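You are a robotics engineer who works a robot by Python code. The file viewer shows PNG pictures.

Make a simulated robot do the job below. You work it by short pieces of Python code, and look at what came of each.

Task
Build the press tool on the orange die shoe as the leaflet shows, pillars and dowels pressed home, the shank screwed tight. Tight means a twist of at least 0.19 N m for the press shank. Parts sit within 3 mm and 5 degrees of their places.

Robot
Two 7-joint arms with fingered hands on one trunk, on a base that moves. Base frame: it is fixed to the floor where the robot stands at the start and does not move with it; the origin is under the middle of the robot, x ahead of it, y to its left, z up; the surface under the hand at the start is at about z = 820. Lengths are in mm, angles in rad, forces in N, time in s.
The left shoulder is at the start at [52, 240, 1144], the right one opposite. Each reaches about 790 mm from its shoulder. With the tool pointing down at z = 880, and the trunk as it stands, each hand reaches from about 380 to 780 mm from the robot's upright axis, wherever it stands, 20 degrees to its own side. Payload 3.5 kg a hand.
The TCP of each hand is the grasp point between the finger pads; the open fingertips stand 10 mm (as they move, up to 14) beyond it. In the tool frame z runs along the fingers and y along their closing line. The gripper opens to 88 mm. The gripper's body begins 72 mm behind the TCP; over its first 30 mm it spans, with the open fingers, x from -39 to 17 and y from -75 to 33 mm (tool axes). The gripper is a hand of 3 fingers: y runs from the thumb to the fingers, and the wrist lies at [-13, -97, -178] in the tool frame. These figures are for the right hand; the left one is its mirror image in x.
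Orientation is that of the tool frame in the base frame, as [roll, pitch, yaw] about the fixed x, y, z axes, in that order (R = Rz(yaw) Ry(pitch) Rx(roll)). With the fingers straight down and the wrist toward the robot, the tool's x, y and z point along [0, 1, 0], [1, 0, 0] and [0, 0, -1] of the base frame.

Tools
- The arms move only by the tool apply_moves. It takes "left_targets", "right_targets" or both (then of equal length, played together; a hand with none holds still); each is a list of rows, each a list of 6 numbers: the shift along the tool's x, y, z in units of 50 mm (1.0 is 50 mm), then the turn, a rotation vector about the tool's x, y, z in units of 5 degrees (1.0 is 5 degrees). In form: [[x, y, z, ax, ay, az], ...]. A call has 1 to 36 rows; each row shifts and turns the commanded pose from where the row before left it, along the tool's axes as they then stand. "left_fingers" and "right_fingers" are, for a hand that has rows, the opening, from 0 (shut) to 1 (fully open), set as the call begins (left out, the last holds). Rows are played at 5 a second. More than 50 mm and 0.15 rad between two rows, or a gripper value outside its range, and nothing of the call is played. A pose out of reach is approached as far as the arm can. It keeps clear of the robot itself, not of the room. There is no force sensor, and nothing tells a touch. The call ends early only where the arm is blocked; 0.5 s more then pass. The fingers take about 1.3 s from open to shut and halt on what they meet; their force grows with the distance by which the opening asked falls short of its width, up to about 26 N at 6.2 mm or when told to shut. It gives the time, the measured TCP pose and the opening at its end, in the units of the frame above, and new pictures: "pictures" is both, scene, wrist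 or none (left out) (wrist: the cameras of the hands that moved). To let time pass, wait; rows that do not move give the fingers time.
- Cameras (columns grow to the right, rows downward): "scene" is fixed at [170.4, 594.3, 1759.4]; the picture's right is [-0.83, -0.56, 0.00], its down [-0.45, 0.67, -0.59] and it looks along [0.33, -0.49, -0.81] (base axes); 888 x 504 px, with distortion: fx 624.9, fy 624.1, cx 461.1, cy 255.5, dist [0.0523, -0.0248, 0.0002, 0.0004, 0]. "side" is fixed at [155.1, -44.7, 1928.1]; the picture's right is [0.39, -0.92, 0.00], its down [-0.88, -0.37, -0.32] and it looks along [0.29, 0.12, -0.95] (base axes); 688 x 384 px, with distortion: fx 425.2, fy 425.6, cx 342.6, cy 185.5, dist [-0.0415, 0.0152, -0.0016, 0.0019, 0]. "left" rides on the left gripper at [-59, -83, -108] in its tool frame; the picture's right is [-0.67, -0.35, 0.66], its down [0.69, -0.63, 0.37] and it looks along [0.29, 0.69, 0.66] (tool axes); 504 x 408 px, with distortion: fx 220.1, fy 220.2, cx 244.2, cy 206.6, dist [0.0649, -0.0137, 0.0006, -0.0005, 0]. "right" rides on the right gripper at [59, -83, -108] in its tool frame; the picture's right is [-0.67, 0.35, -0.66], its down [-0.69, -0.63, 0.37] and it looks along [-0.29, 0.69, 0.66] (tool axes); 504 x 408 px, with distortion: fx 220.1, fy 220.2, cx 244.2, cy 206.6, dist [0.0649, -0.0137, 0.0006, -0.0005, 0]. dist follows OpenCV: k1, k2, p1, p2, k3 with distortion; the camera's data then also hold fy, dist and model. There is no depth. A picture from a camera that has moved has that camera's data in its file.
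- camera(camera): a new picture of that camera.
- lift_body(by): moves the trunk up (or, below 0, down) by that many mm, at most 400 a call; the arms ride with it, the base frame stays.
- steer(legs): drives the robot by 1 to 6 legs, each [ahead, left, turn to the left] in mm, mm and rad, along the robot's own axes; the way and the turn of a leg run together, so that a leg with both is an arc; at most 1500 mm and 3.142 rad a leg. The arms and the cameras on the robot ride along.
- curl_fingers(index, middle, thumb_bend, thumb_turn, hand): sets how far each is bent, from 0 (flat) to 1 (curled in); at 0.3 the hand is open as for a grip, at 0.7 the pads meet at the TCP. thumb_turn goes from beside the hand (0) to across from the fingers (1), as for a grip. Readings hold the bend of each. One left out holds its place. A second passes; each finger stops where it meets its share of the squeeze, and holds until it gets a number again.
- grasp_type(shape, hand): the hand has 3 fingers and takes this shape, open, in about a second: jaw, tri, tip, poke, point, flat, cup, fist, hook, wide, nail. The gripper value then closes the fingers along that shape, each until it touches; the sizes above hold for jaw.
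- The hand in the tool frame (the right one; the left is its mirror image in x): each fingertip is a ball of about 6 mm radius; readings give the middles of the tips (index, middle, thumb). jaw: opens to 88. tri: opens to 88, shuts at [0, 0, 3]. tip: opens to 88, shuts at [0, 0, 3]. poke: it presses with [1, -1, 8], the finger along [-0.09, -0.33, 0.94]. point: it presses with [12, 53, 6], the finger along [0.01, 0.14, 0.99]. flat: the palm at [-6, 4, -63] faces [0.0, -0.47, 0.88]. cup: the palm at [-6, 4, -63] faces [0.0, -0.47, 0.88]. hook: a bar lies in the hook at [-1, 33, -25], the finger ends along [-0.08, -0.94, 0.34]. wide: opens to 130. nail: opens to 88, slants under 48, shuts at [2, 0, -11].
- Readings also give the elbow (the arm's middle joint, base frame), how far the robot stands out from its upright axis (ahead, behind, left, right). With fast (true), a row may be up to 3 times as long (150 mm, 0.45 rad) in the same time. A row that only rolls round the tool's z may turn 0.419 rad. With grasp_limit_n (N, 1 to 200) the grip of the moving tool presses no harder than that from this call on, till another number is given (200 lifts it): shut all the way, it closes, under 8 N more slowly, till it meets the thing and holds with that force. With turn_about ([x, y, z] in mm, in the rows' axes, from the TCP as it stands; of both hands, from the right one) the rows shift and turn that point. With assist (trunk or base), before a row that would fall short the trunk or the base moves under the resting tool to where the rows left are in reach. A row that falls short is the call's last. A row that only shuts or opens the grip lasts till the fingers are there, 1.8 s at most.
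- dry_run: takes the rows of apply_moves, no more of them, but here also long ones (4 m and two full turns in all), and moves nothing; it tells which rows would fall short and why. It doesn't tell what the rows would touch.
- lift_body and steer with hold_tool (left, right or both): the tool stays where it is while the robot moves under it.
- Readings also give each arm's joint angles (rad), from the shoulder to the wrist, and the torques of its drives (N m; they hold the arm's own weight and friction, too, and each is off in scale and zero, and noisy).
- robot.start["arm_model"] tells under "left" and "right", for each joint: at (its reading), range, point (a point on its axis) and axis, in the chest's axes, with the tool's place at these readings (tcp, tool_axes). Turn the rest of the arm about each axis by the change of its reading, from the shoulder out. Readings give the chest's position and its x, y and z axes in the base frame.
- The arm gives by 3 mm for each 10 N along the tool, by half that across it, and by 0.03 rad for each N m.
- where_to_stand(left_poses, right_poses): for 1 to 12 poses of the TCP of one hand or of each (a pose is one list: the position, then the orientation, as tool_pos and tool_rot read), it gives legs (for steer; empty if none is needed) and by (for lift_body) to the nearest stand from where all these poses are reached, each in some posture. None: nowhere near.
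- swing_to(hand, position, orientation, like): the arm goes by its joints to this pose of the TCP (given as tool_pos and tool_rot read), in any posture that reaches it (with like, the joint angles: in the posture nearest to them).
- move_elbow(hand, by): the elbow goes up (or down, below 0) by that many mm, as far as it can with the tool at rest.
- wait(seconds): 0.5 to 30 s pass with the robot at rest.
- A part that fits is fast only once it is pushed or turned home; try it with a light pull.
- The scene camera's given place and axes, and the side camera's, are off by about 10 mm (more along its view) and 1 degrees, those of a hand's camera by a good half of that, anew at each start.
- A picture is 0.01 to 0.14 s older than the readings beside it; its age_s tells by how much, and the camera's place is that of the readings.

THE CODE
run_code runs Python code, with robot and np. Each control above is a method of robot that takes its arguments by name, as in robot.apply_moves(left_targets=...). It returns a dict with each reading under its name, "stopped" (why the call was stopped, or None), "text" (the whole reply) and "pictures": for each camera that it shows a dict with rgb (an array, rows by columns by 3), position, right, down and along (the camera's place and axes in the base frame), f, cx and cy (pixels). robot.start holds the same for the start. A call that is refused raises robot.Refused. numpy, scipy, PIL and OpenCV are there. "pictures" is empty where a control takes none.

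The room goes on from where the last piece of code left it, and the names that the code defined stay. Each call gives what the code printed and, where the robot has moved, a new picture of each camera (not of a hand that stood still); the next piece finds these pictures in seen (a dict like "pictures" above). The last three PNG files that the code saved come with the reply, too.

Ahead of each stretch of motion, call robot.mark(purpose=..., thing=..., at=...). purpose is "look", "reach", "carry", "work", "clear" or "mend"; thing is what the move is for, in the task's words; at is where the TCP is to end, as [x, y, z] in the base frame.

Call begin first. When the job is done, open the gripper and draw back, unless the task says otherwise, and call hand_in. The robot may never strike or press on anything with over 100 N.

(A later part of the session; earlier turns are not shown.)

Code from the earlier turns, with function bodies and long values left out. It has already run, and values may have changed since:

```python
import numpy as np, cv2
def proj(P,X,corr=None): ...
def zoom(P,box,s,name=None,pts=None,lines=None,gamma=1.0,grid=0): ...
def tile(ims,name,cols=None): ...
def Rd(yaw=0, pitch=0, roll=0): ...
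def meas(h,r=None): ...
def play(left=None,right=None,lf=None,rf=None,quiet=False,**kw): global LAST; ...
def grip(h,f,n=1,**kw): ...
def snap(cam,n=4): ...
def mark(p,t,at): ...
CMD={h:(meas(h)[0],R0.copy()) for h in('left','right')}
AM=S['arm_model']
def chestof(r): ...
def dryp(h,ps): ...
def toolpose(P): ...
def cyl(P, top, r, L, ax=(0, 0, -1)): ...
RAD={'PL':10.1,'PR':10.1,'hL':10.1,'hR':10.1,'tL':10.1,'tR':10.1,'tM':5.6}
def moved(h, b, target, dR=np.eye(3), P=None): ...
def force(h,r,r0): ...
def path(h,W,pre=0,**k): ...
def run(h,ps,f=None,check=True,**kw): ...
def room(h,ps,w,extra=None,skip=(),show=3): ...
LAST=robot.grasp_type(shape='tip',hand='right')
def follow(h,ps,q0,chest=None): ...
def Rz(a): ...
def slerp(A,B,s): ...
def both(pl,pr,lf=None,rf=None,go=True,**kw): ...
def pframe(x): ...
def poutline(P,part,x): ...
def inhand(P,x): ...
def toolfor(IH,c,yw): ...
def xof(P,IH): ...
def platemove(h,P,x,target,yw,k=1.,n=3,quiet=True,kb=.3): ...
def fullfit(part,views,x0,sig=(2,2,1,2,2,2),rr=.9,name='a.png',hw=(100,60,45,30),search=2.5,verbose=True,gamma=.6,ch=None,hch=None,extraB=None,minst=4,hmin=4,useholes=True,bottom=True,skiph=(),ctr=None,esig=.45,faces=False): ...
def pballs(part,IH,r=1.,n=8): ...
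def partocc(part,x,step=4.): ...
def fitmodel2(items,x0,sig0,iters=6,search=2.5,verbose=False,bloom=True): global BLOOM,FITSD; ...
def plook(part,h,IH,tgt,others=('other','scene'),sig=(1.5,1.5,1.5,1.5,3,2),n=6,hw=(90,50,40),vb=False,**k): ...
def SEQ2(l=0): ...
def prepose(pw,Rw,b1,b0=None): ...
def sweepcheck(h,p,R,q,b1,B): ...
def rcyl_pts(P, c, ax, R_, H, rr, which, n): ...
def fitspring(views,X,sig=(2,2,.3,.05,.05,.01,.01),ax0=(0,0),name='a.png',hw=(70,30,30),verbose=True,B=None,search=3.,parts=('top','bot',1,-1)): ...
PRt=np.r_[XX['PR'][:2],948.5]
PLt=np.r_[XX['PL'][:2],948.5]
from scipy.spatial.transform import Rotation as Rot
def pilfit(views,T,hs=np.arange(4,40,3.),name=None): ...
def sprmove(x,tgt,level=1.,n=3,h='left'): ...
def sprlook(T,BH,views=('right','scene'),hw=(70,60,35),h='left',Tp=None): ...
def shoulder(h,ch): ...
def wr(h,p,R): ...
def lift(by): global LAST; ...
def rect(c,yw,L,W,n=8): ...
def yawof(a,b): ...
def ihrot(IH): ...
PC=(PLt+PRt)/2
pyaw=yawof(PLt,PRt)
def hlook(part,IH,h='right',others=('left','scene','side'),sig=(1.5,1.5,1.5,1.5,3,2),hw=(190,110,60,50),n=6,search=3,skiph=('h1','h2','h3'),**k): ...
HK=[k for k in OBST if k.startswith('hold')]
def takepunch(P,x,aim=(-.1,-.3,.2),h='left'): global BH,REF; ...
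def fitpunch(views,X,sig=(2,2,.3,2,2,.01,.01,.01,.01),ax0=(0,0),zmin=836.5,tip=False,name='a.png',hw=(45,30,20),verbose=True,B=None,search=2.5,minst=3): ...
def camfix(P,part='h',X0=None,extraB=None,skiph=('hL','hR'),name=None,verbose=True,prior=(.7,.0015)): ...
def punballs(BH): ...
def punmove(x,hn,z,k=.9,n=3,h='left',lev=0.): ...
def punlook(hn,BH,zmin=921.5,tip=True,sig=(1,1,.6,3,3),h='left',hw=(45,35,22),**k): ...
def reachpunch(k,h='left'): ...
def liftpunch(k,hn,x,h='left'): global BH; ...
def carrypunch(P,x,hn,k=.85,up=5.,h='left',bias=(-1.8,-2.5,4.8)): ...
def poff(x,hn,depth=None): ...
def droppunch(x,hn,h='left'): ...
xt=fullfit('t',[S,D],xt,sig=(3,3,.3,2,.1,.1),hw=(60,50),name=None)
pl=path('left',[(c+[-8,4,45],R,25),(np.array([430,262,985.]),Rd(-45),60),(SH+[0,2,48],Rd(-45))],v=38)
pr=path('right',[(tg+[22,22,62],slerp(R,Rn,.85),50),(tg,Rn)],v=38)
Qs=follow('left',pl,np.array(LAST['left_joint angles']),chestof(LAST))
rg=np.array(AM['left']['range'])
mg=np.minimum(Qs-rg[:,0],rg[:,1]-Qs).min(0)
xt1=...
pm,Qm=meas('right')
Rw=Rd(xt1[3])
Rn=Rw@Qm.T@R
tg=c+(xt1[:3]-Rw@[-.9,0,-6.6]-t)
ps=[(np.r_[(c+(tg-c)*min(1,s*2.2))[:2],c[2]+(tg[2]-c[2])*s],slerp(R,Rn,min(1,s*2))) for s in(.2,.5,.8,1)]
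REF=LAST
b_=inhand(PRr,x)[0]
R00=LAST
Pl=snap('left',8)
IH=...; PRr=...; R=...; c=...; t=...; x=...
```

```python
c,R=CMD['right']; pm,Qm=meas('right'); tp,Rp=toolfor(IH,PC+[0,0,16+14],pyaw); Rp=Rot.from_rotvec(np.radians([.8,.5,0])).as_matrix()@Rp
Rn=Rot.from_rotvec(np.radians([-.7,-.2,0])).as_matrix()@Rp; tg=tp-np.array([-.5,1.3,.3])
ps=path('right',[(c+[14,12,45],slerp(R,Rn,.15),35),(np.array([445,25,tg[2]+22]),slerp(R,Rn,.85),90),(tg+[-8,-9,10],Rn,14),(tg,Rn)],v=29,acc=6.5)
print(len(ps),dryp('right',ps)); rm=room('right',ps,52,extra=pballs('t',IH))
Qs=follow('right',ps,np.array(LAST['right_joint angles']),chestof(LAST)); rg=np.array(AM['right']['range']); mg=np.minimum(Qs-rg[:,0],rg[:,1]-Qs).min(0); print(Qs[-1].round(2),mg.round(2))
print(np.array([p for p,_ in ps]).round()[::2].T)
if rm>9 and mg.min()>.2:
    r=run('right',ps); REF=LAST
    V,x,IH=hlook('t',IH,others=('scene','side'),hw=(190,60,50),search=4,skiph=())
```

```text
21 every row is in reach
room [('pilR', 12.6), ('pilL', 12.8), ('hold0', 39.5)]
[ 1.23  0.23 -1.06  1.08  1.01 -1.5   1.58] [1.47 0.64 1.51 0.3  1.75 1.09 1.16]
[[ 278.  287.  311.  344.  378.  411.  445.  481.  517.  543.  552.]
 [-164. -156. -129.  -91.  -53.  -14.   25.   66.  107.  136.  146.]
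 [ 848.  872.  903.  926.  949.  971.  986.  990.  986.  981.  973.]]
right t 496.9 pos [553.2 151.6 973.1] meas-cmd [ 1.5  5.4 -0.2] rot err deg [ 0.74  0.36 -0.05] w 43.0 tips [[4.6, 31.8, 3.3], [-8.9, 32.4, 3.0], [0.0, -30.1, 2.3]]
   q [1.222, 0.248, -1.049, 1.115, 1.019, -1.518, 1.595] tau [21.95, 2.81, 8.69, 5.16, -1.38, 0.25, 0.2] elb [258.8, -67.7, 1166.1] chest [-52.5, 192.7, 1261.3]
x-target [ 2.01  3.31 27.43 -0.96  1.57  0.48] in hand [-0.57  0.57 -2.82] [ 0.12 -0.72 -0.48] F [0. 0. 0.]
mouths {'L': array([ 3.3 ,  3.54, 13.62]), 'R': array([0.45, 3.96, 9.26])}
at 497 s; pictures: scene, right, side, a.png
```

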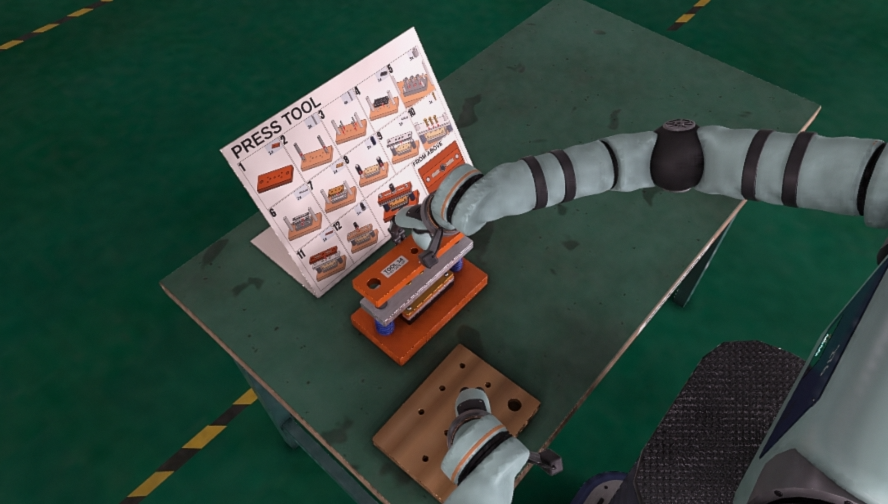

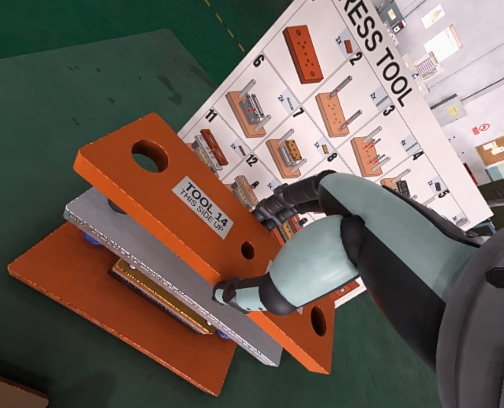

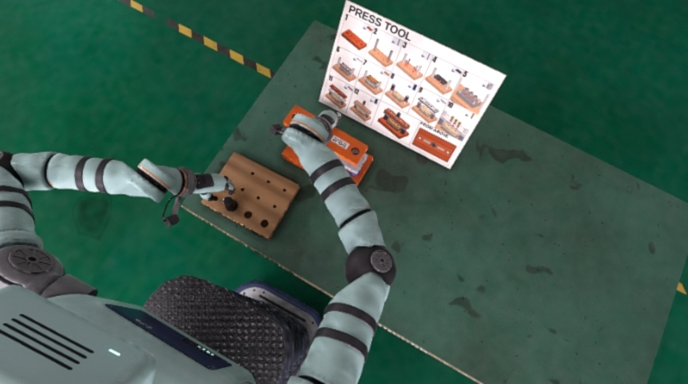

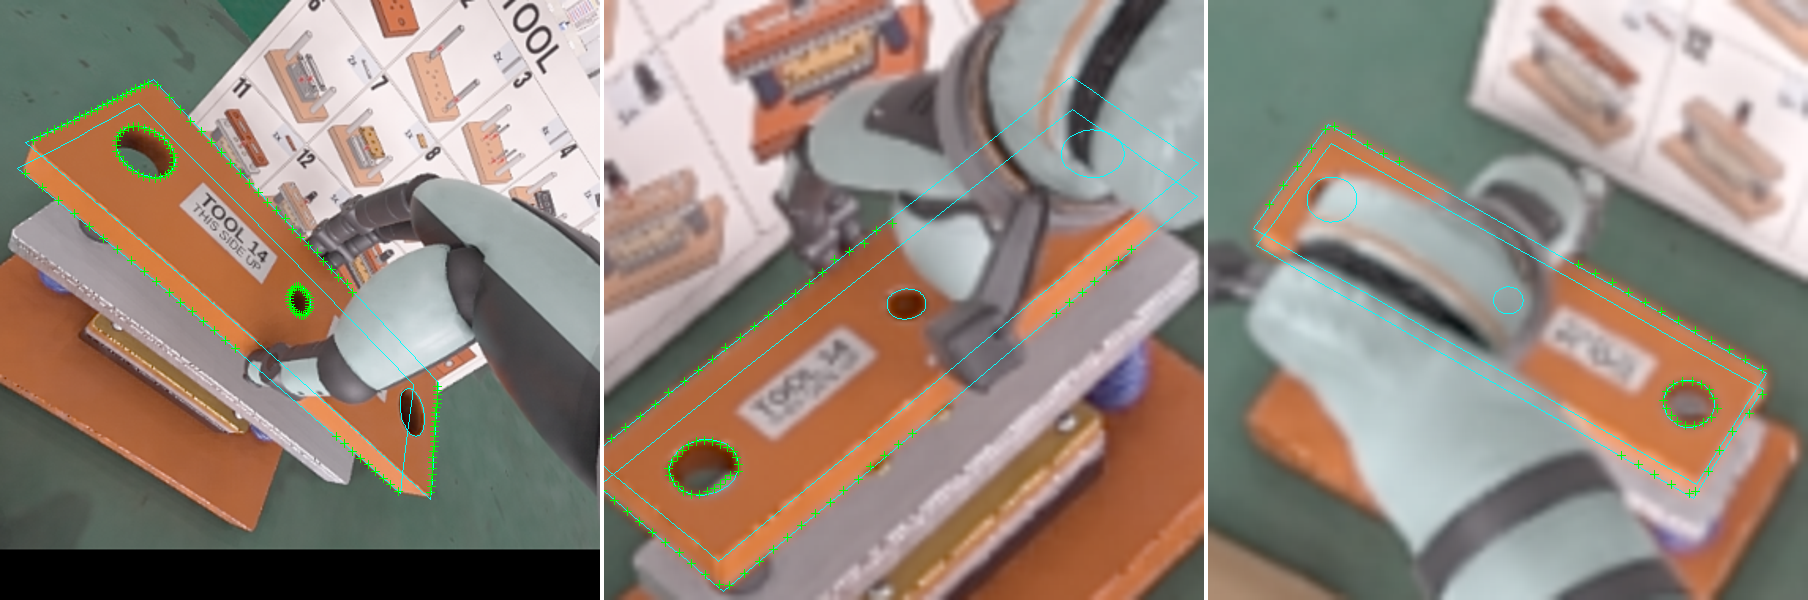

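```python
ORG=np.array([1.,-.3,-.7])
def tlook(IH,search=3,n=6,name='a.png',sig=(1.5,1.5,1.5,1.5,3,2),skiph=(),fix=True):
    P=snap('right',n); x0=xof(P,IH)
    x1=fullfit('t',[P],x0,sig=sig,verbose=False,search=search,name=None,skiph=skiph,ch=ORG,minst=3); IH1=inhand(P,x1)
    if fix: camfix(P,extraB=partocc('t',x1)+[0,0,0,-1.5],skiph=('hL','hR','h1','h2','h3'),name='b.png' if name else None)
    V=[P,snap('scene',n),snap('side',n)]; x0=xof(P,IH1)
    x=fullfit('t',V,x0,sig=sig,hw=(190,60,50),verbose=False,search=2,skiph=skiph,ch=ORG,minst=3,name=name); IH2=inhand(P,x); c,R=pframe(x); ref=np.r_[PC,pyaw,0,0]
    print('raw',(x1-ref).round(2),'x-target',(x-ref).round(2),'in hand',IH2[0].round(2),ihrot(IH2),'F',force('right',LAST,REF))
    print('mouths',{k:(c+R@[0,s*85,-16]-T).round(2) for k,s,T in(('L',1,PLt),('R',-1,PRt))}); return V,x,IH2
V,x,IH=tlook(IH)
```

```text
camfix right [-0.2   0.39 -0.29 -0.04  0.02 -0.01] [0.28 0.15 0.4 ]
raw [ 1.93  3.32 27.42 -1.03  1.56  0.56] x-target [ 2.18  2.98 27.67 -0.99  1.51  0.61] in hand [-0.53  0.54 -2.78] [ 0.07 -0.6  -0.55] F [0. 0. 0.]
mouths {'L': array([ 3.47,  3.19, 13.75]), 'R': array([0.54, 3.62, 9.61])}
at 497 s; pictures: b.png, a.png
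```

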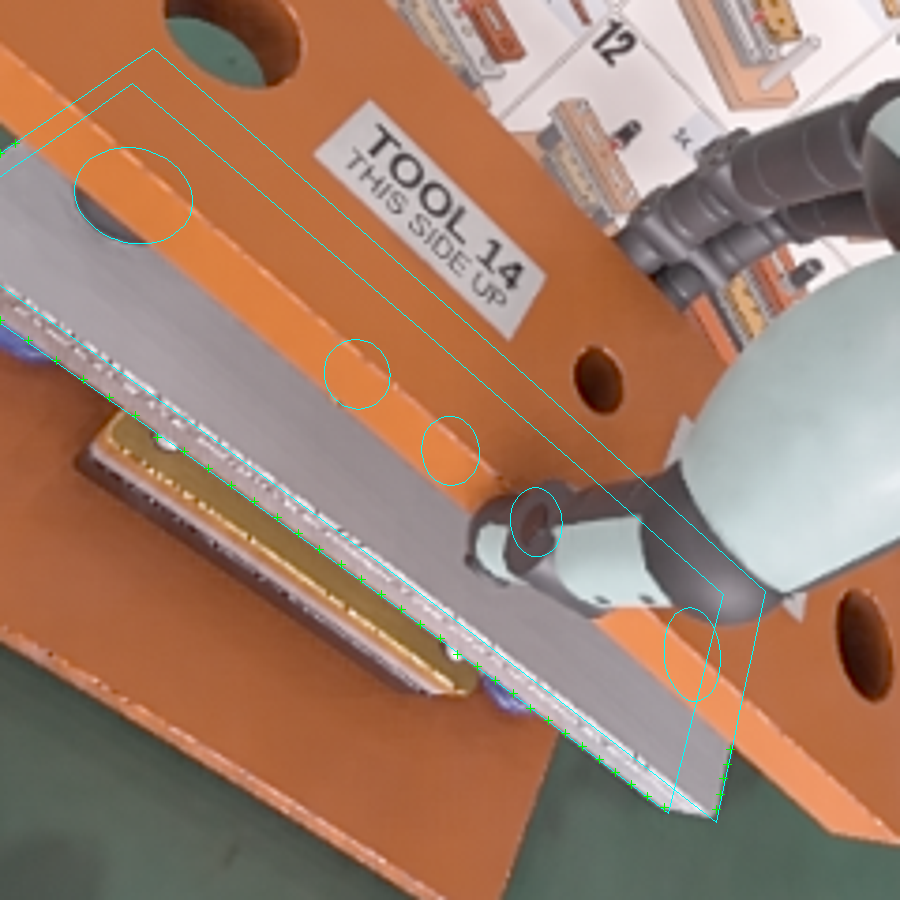

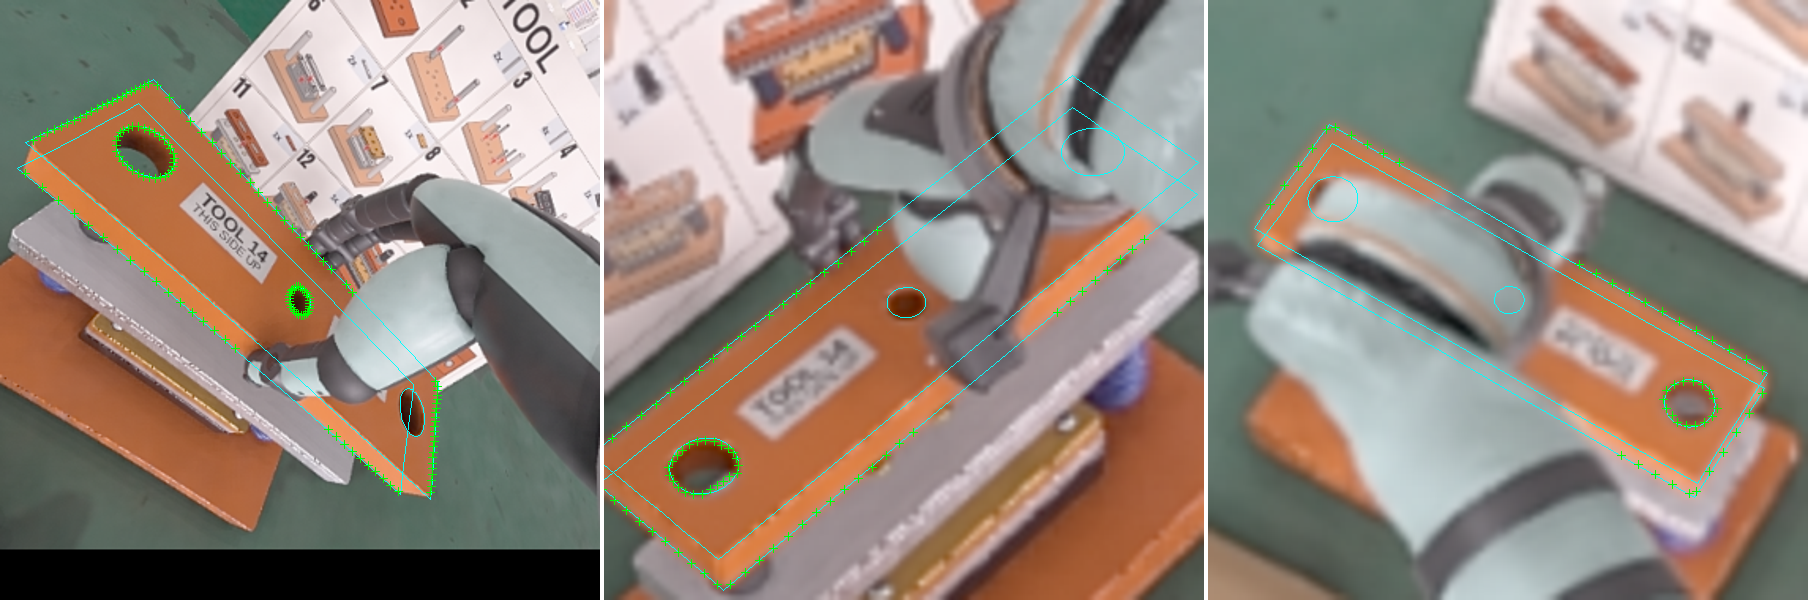

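```python
r=platemove('right',V[0],x,PC+[.2,.4,18.5],pyaw,k=.9,n=2,quiet=False)
V,x,IH=tlook(IH)
```

```text
right t 498.4 pos [550.8 147.  966.7] meas-cmd [1.1 3.5 2.6] rot err deg [ 0.86  0.35 -0.55] w 43.0 tips [[4.6, 31.8, 3.3], [-8.9, 32.4, 3.0], [0.0, -30.1, 2.3]]
   q [1.206, 0.253, -1.065, 1.129, 0.995, -1.517, 1.597] tau [21.87, 2.36, 8.84, 5.24, -1.29, 0.11, 0.18] elb [260.9, -68.3, 1161.6] chest [-52.6, 192.7, 1261.3]
camfix right [ 0.31 -0.34  0.78 -0.06  0.01  0.  ] [0.29 0.15 0.39]
raw [-0.18 -1.4  21.14 -0.21  0.44  0.08] x-target [-0.43 -1.03 20.33 -0.12  0.4   0.09] in hand [-0.74  0.59 -2.7 ] [ 0.23 -0.57 -0.15] F [ 1.5  0.4 -0.7]
mouths {'L': array([-0.27, -0.92,  4.91]), 'R': array([-0.63, -0.92,  3.76])}
at 498 s; pictures: scene, right, side, b.png, a.png
```

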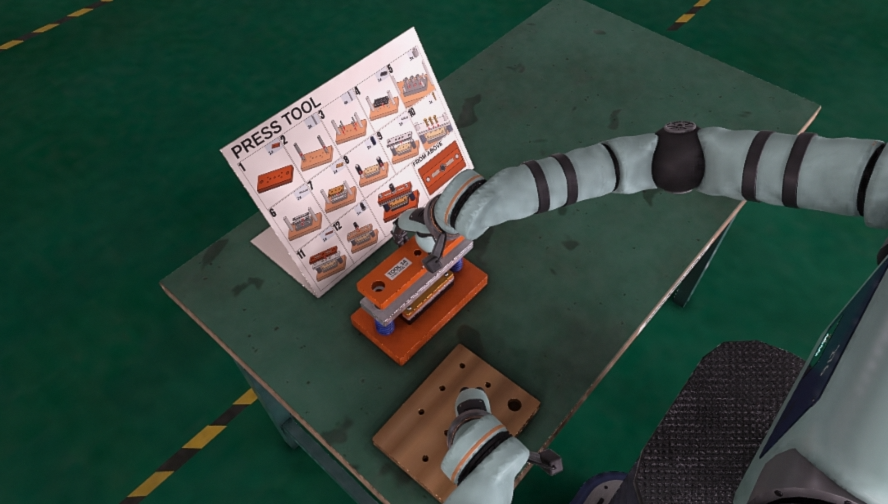

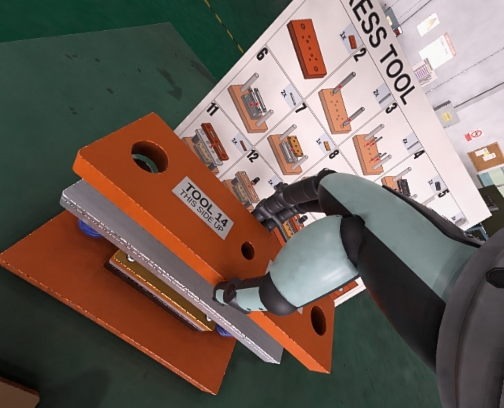

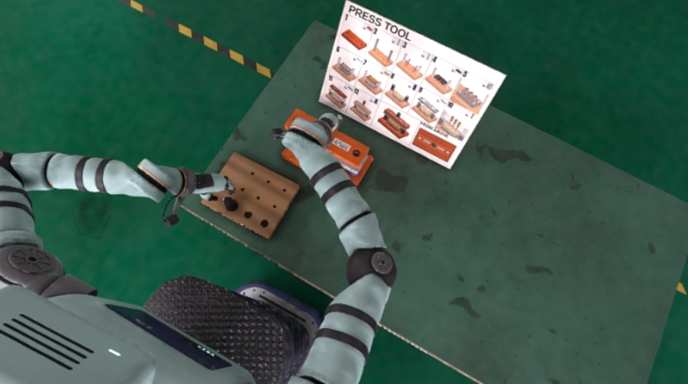

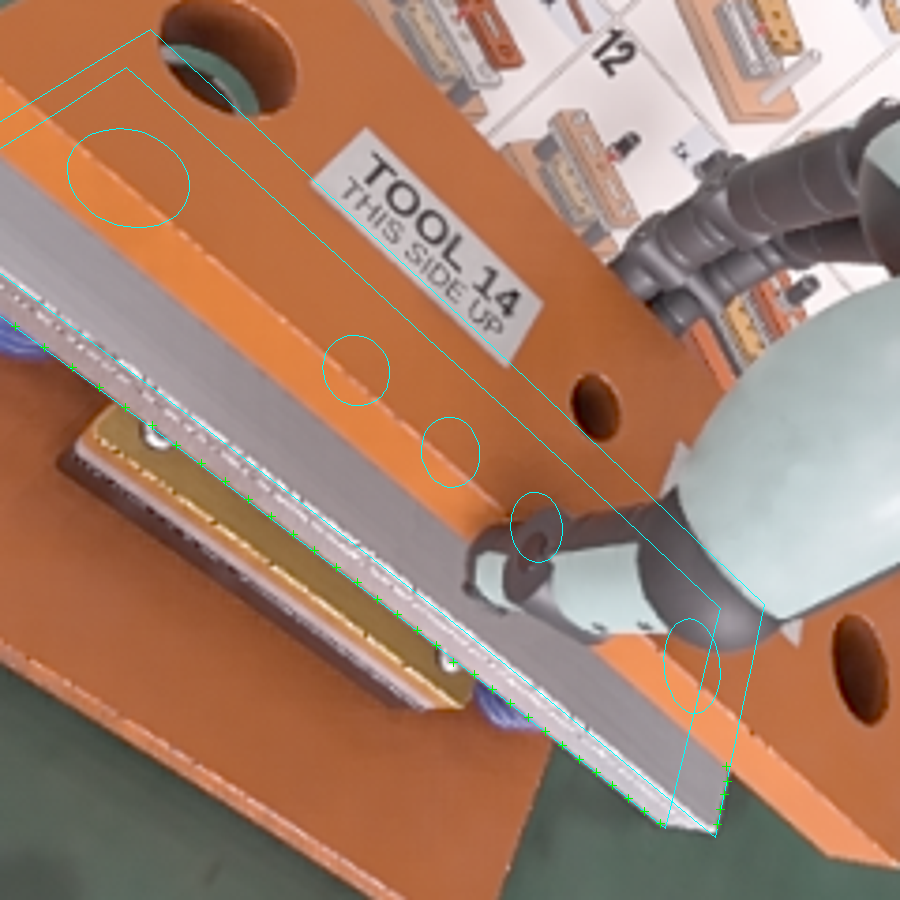

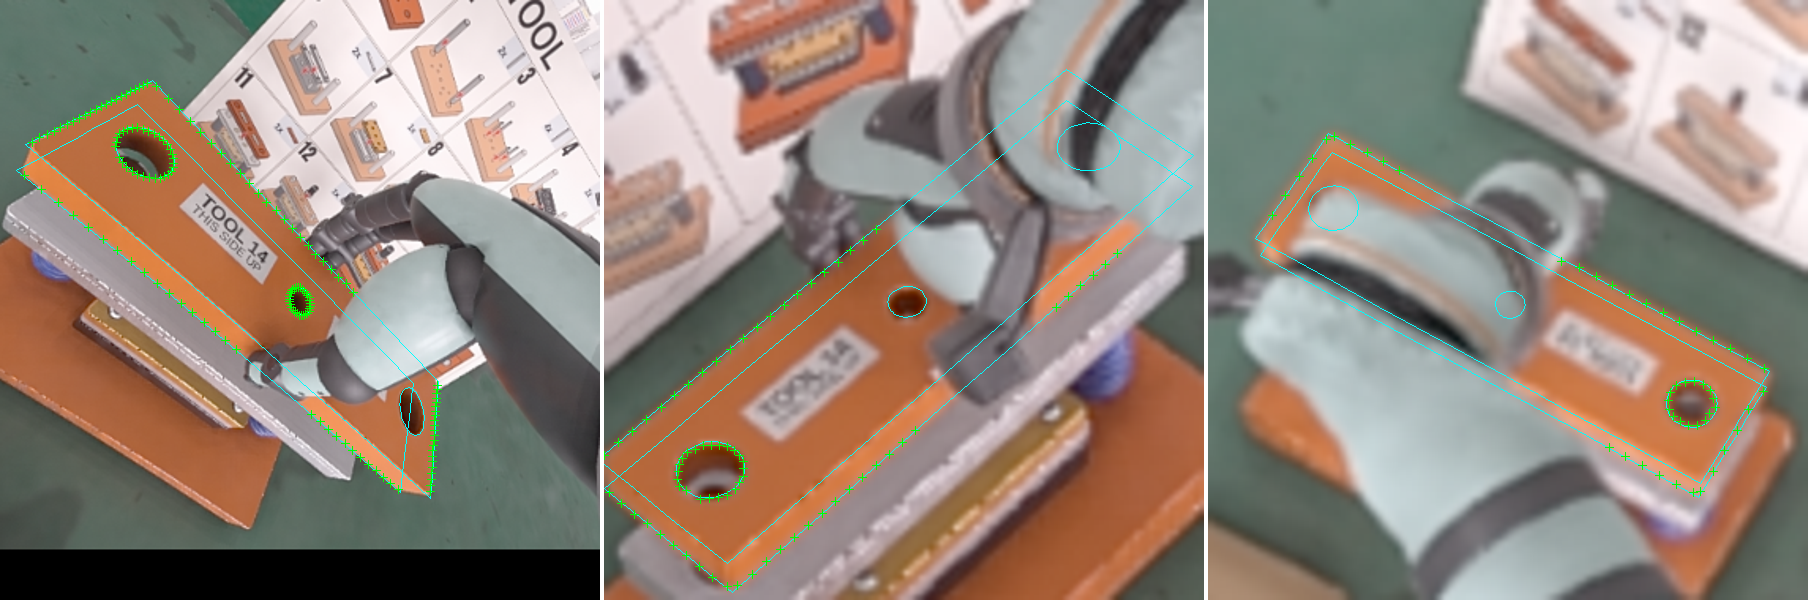

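```python
c0,Rp_=pframe(x); dR=slerp(np.eye(3),Rz(pyaw)@Rp_.T,.7); c2,R2=moved('right',c0,np.r_[c0[:2]+.65*(PC[:2]-c0[:2]),c0[2]],dR,V[0])
r=play(right=[(c2-[0,0,z],R2) for z in(1.5,4.5,7.5,10.5)])
V,x,IH=tlook(IH,skiph=('tL','tR'))
```

```text
right t 499.4 pos [550.4 148.5 956.9] meas-cmd [0.4 4.3 3.3] rot err deg [ 0.63  0.08 -0.52] w 43.0 tips [[4.6, 31.8, 3.3], [-8.9, 32.4, 3.0], [0.0, -30.1, 2.3]]
   q [1.197, 0.239, -1.077, 1.11, 0.967, -1.497, 1.597] tau [19.34, 1.59, 7.42, 4.88, -0.64, 0.03, 0.11] elb [257.3, -61.9, 1159.6] chest [-52.1, 191.6, 1261.0]
camfix right [-0.09  0.01  0.36 -0.04  0.01  0.  ] [0.3  0.18 0.37]
raw [ 1.   -0.22  8.7   1.32 -0.69  1.47] x-target [-0.2   1.17 10.37 -0.22 -3.98  0.23] in hand [-0.22  0.68 -2.86] [-3.76 -0.65 -0.3 ] F [3.8 0.5 3.2]
mouths {'L': array([  0.05,  -0.16, -11.49]), 'R': array([-0.58,  0.28,  0.3 ])}
at 499 s; pictures: scene, right, side, b.png, a.png
```

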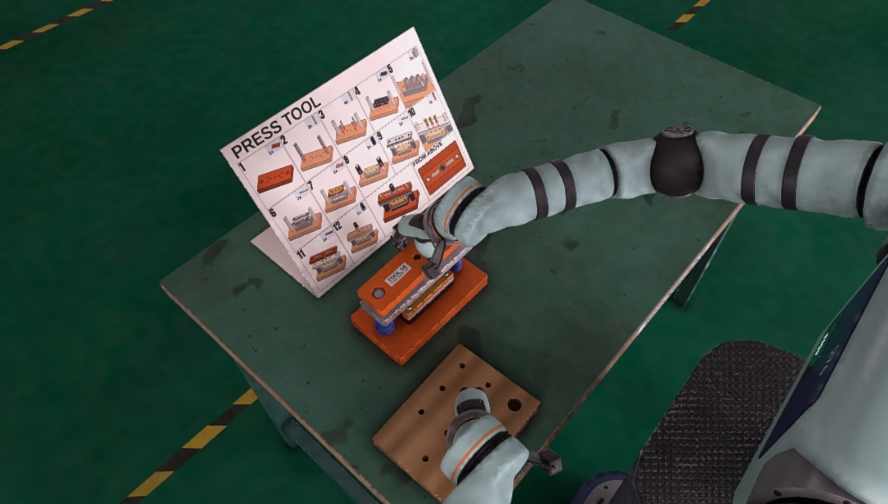

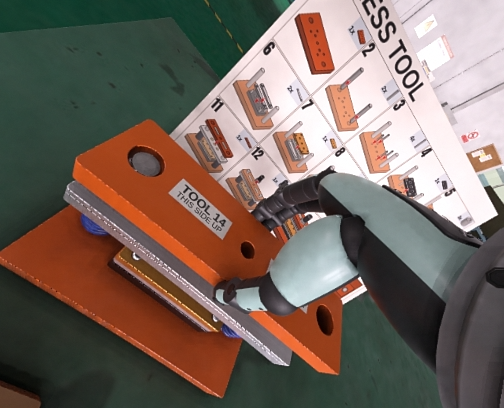

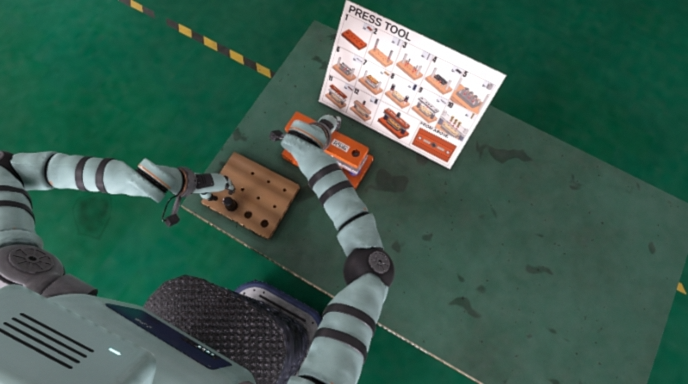

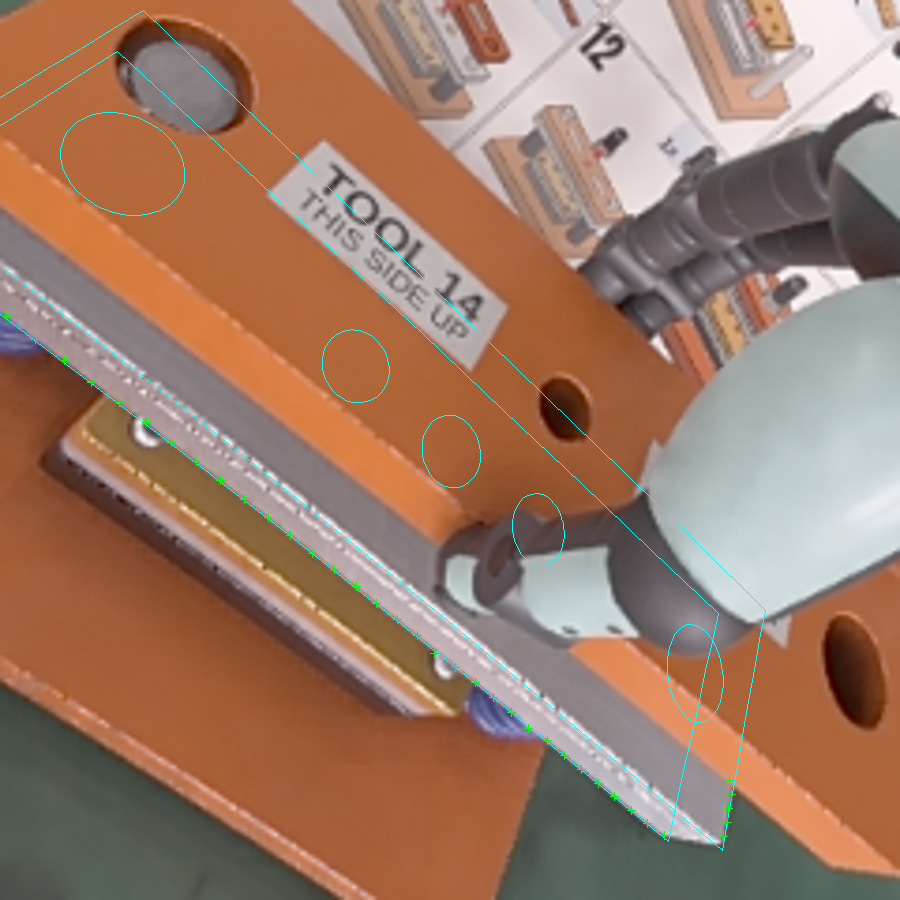

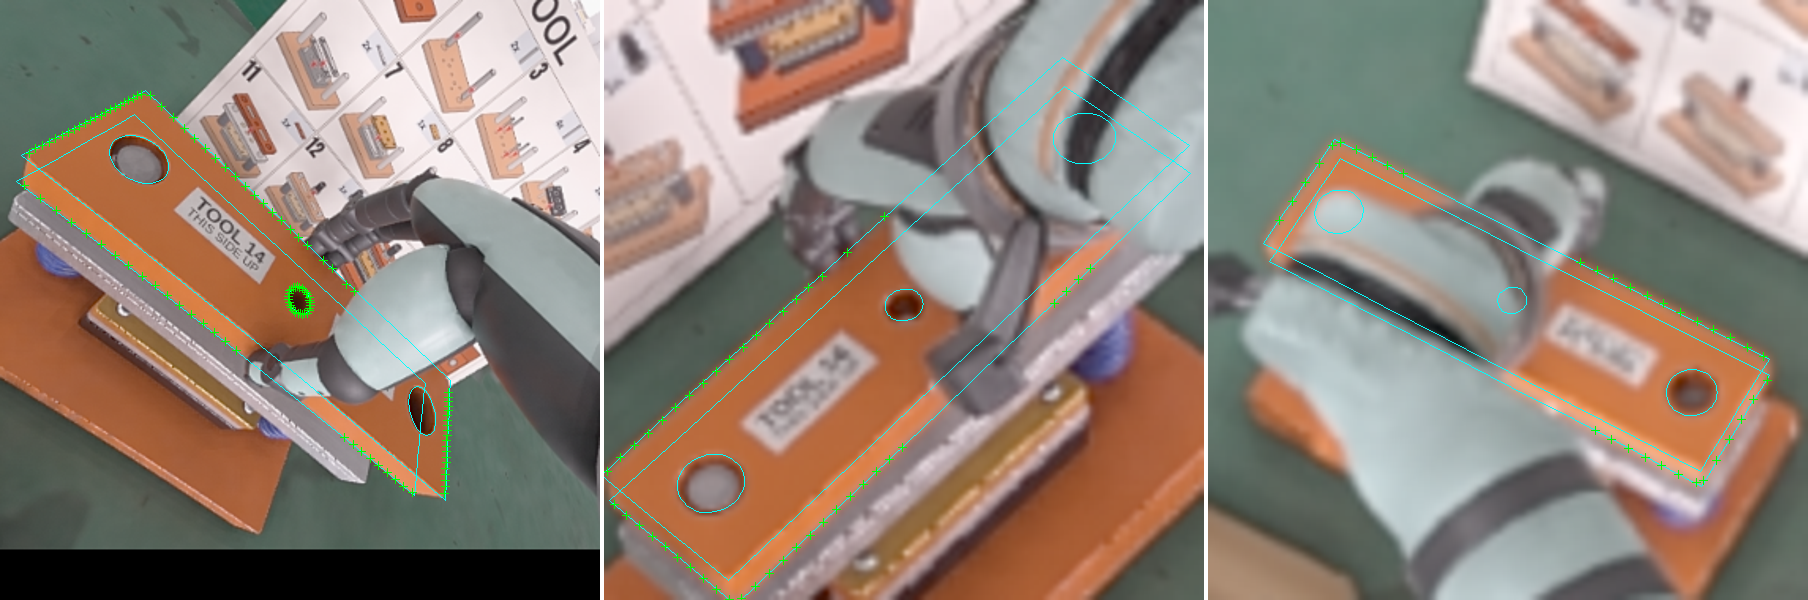

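```python
V,x,IH=tlook(IH,skiph=('tL',),n=10,name=None); print(FITSD.round(2))
Pl=snap('left',10); 
for sub_ in([V[0]],[V[1],V[2]],[V[2]]):
    xx=fullfit('t',sub_,x,sig=(1,1,.5 if len(sub_)==1 and sub_[0] is V[2] else 1,1,1,1),name=None,verbose=False,skiph=('tL',),ch=ORG,minst=3); c_,R_=pframe(xx); print([v['name'] for v in sub_],(xx-np.r_[PC,pyaw,0,0]).round(2),{k:(c_+R_@[0,s*85,-16]-T).round(2) for k,s,T in(('L',1,PLt),('R',-1,PRt))})
ims=[]
for P_,X_,w in((V[0],PLt,35),(V[0],PRt+[0,0,10],35),(V[2],PRt+[0,0,10],14),(Pl,PRt,28)):
    u=proj(P_,X_).round(); ims.append(zoom(P_,(u[0]-w,u[1]-w,u[0]+w,u[1]+w),350/w,lines=poutline(P_,'t',x)+cyl(P_,PLt,9.85,20)+cyl(P_,PRt,9.85,20),gamma=.6))
tile(ims,'a.png',2)
```

```text
camfix right [-0.1  -0.01  0.42 -0.04  0.    0.  ] [0.3  0.18 0.37]
raw [-0.3   1.18 10.74 -0.29 -3.96  0.29] x-target [-0.17  1.18 10.31 -0.21 -3.96  0.29] in hand [-0.23  0.69 -2.86] [-3.75 -0.6  -0.29] F [3.8 0.5 3.2]
mouths {'L': array([  0.04,  -0.15, -11.53]), 'R': array([-0.55,  0.29,  0.23])}
[0.07 0.05 0.07 0.06 0.06 0.18]
['right'] [-0.2   1.19 10.33 -0.26 -3.97  0.29] {'L': array([  0.09,  -0.15, -11.52]), 'R': array([-0.64,  0.31,  0.25])}
['scene', 'side'] [ 0.04  1.07  9.96 -0.17 -4.12  0.39] {'L': array([  0.16,  -0.31, -12.13]), 'R': array([-0.29,  0.15,  0.13])}
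['side'] [ 0.11  0.99 10.32 -0.26 -4.2   0.39] {'L': array([  0.37,  -0.43, -11.88]), 'R': array([-0.37,  0.08,  0.6 ])}
at 499 s; pictures: a.png
```

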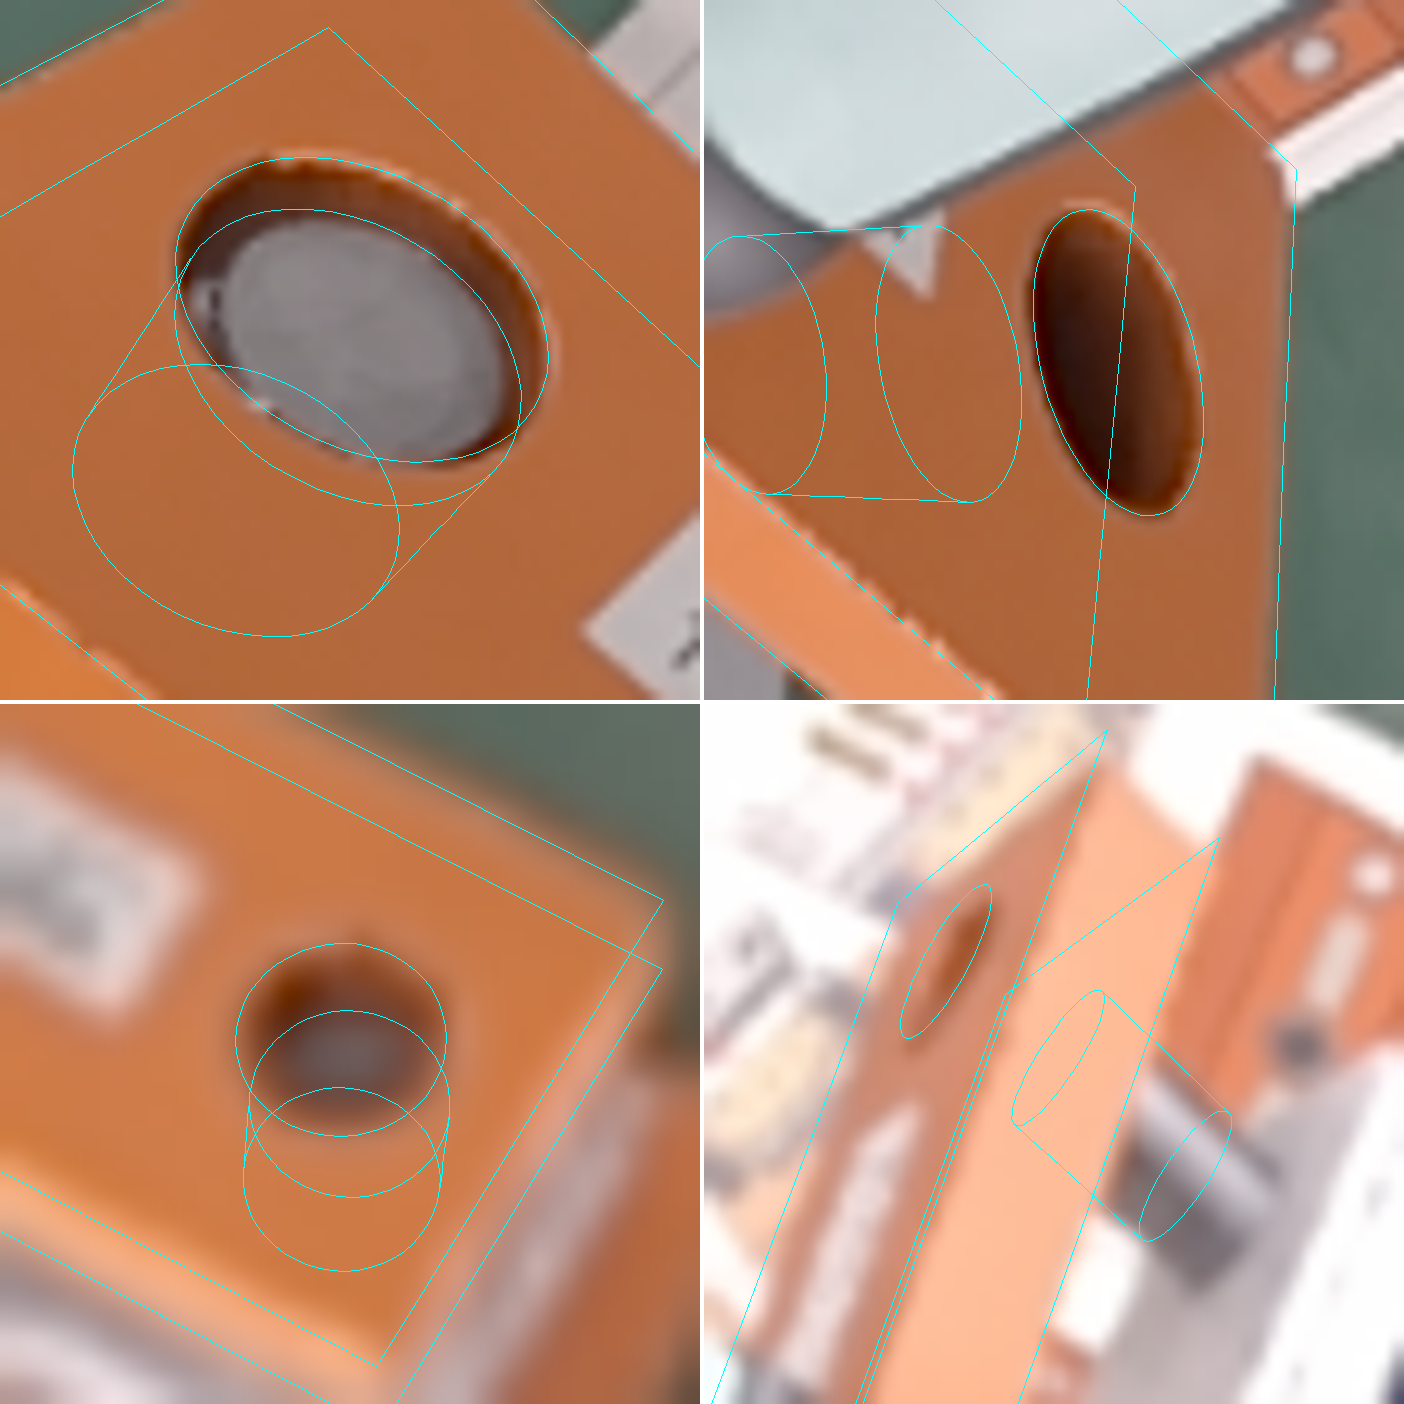

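```python
mark('mend','top plate',np.r_[PC[:2],958])
c0,Rp_=pframe(x); mR=c0+Rp_@[0,-85,-16]; dR=Rot.from_rotvec(np.radians(2.8)*Rz(pyaw)[:,0]).as_matrix()@np.eye(3); dR=Rz(.15)@dR
c2,R2=moved('right',mR,mR+[1.1,-.35,.9],dR,V[0]); c,R=CMD['right']; print((c2-c).round(2))
r=play(right=[(c+(c2-c)*s,slerp(R,R2,s)) for s in(.4,.8,1)])
V,x,IH=tlook(IH,skiph=('tL',),search=4)
```

```text
[ 0.81 -0.77  5.1 ]
right t 500.1 pos [550.6 149.1 957.7] meas-cmd [-0.2  5.7 -1. ] rot err deg [ 0.22  0.39 -0.48] w 43.0 tips [[4.6, 31.8, 3.3], [-8.2, 31.7, 4.0], [1.4, -29.6, 3.1]]
   q [1.18, 0.265, -1.063, 1.152, 0.969, -1.477, 1.599] tau [22.76, 2.72, 9.32, 5.03, -1.42, -0.2, 0.07] elb [256.8, -72.8, 1157.8] chest [-51.6, 192.0, 1261.0]
camfix right [ 0.58  1.24 -0.47 -0.14  0.07 -0.01] [0.3  0.19 0.38]
raw [-0.78  2.6  10.91 -1.37 -4.3   0.69] x-target [-1.27  1.39 11.28 -1.17 -4.36  0.8 ] in hand [ 0.68  0.63 -2.18] [-6.41 -0.44 -1.55] F [ 3.2  2.3 -3.2]
mouths {'L': array([  0.18,  -0.31, -11.24]), 'R': array([-3.17,  0.65,  1.9 ])}
at 500 s; pictures: scene, side, b.png, a.png
```

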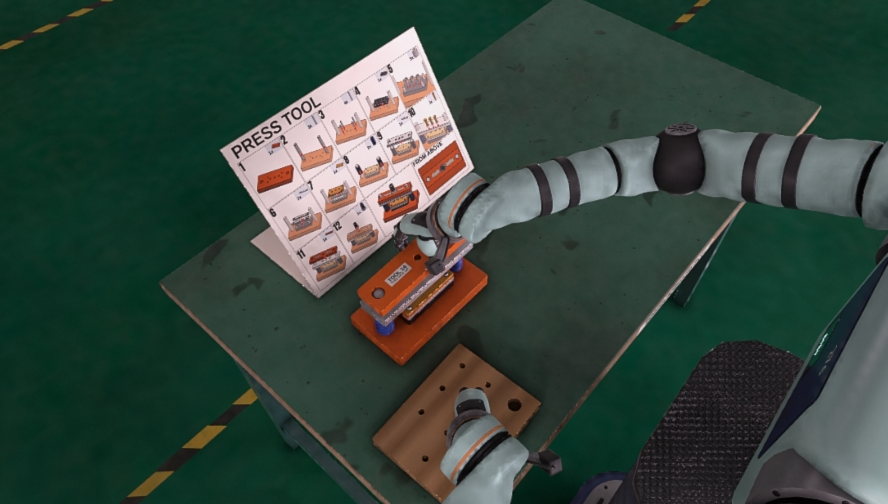

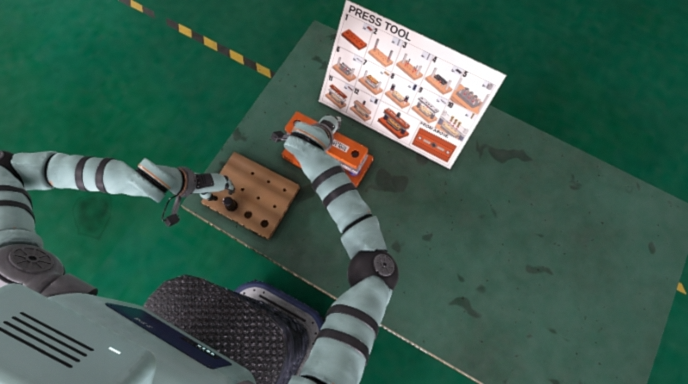

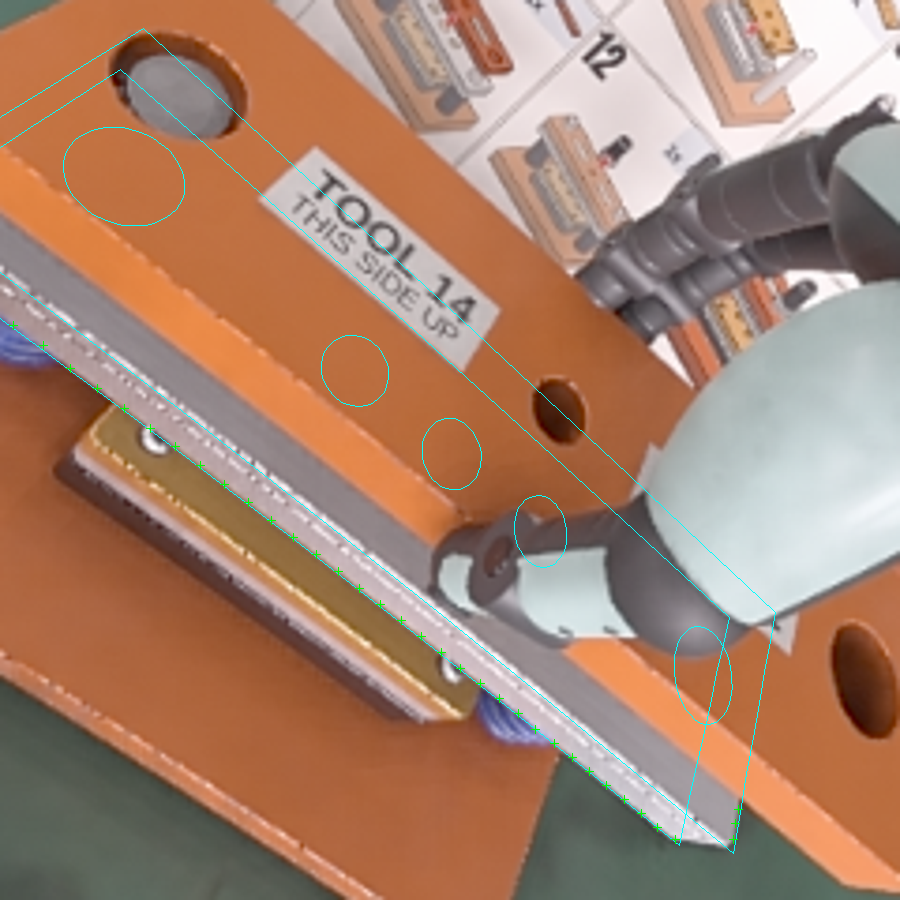

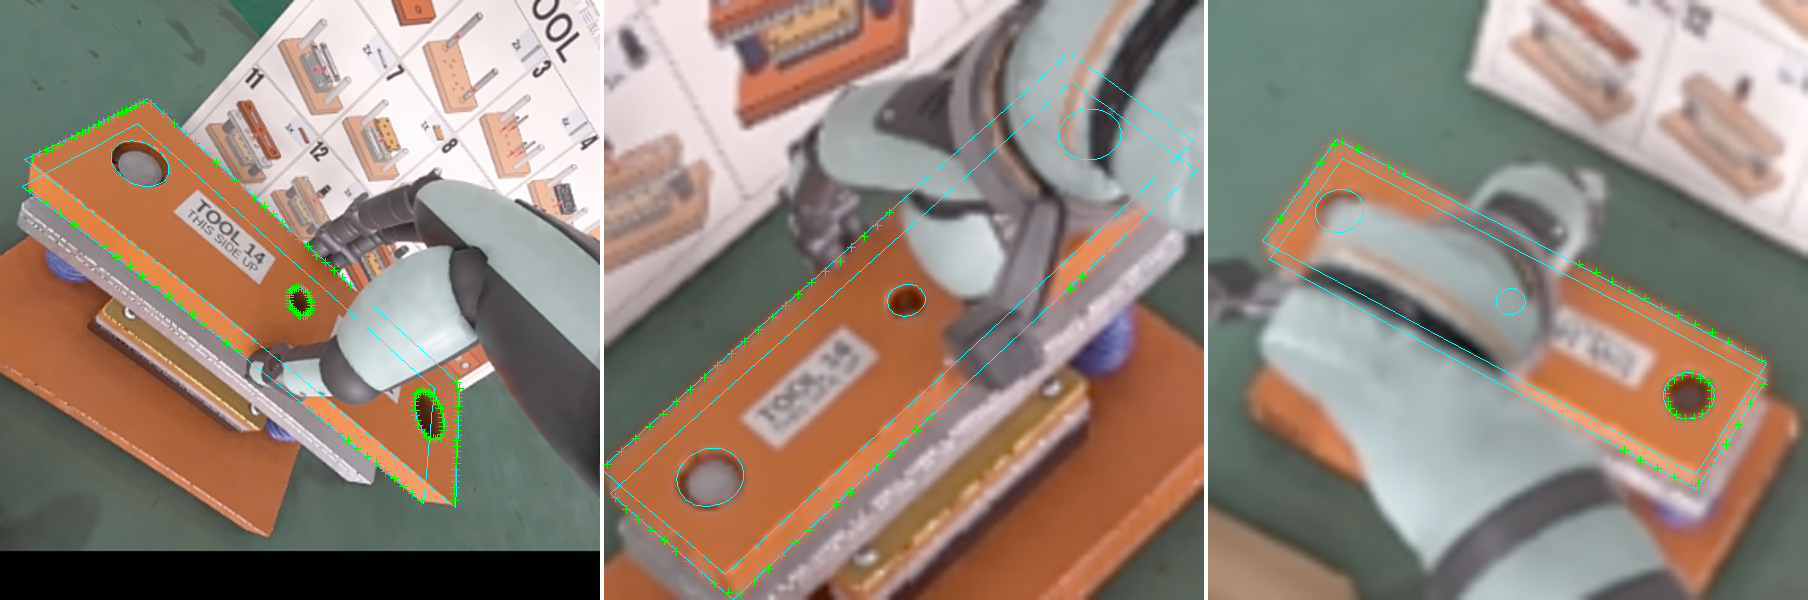

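```python
c0,Rp_=pframe(x); mL=c0+Rp_@[0,85,-8]; c,R=CMD['right']; ps=[]
for yw_,dz in((.35,2),(.6,4.2),(.85,5.3),(1.15,5.6),(1.45,5.9),(1.7,6.2)):
    c2,R2=moved('right',mL,mL-[0,0,dz],Rz(yw_),V[0]); ps.append((c2+[0,-.4*min(1,dz/4),0],R2))
print(np.array([p-c for p,_ in ps]).round(2))
r=play(right=ps)
IH_=inhand(V[0],x); V,x,IH=tlook(IH,skiph=('tL',),search=5,sig=(1.5,1.5,1.5,1.5,4,2)); V,x,IH=tlook(IH,skiph=('tL',))
```

```text
[[ 0.51 -0.28 -2.  ]
 [ 0.88 -0.54 -4.2 ]
 [ 1.24 -0.6  -5.3 ]
 [ 1.68 -0.67 -5.6 ]
 [ 2.12 -0.73 -5.9 ]
 [ 2.49 -0.78 -6.2 ]]
right t 501.5 pos [551.8 146.8 955. ] meas-cmd [-1.5  4.2  2.5] rot err deg [ 0.43  0.32 -0.75] w 43.1 tips [[4.7, 32.3, 2.9], [-10.5, 32.1, 4.7], [1.4, -29.6, 3.1]]
   q [1.183, 0.269, -1.08, 1.129, 0.972, -1.421, 1.557] tau [21.98, 3.28, 8.67, 3.89, -1.56, -0.13, -0.09] elb [258.7, -73.4, 1156.7] chest [-53.0, 192.7, 1262.9]
camfix right [ 0.23  0.06  0.94 -0.05  0.01  0.  ] [0.29 0.17 0.37]
raw [ 0.58 -0.04  8.41 -0.01 -0.68  0.87] x-target [ 0.36 -0.1   7.46  0.07 -0.7   0.87] in hand [ 0.34  0.39 -2.23] [-3.09  0.17 -1.6 ] F [ 0.7  2.5 -0.1]
mouths {'L': array([ 0.02, -0.26, -9.74]), 'R': array([ 0.22, -0.33, -7.34])}
camfix right [ 0.23  0.06  0.94 -0.05  0.01  0.  ] [0.29 0.17 0.37]
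raw [ 0.56 -0.03  8.41 -0.02 -0.71  0.81] x-target [ 0.35 -0.09  7.46  0.06 -0.71  0.82] in hand [ 0.35  0.38 -2.24] [-3.1   0.12 -1.61] F [ 0.7  2.5 -0.1]
mouths {'L': array([ 0.03, -0.26, -9.75]), 'R': array([ 0.22, -0.32, -7.32])}
at 501 s; pictures: scene, right, side, b.png, a.png
```

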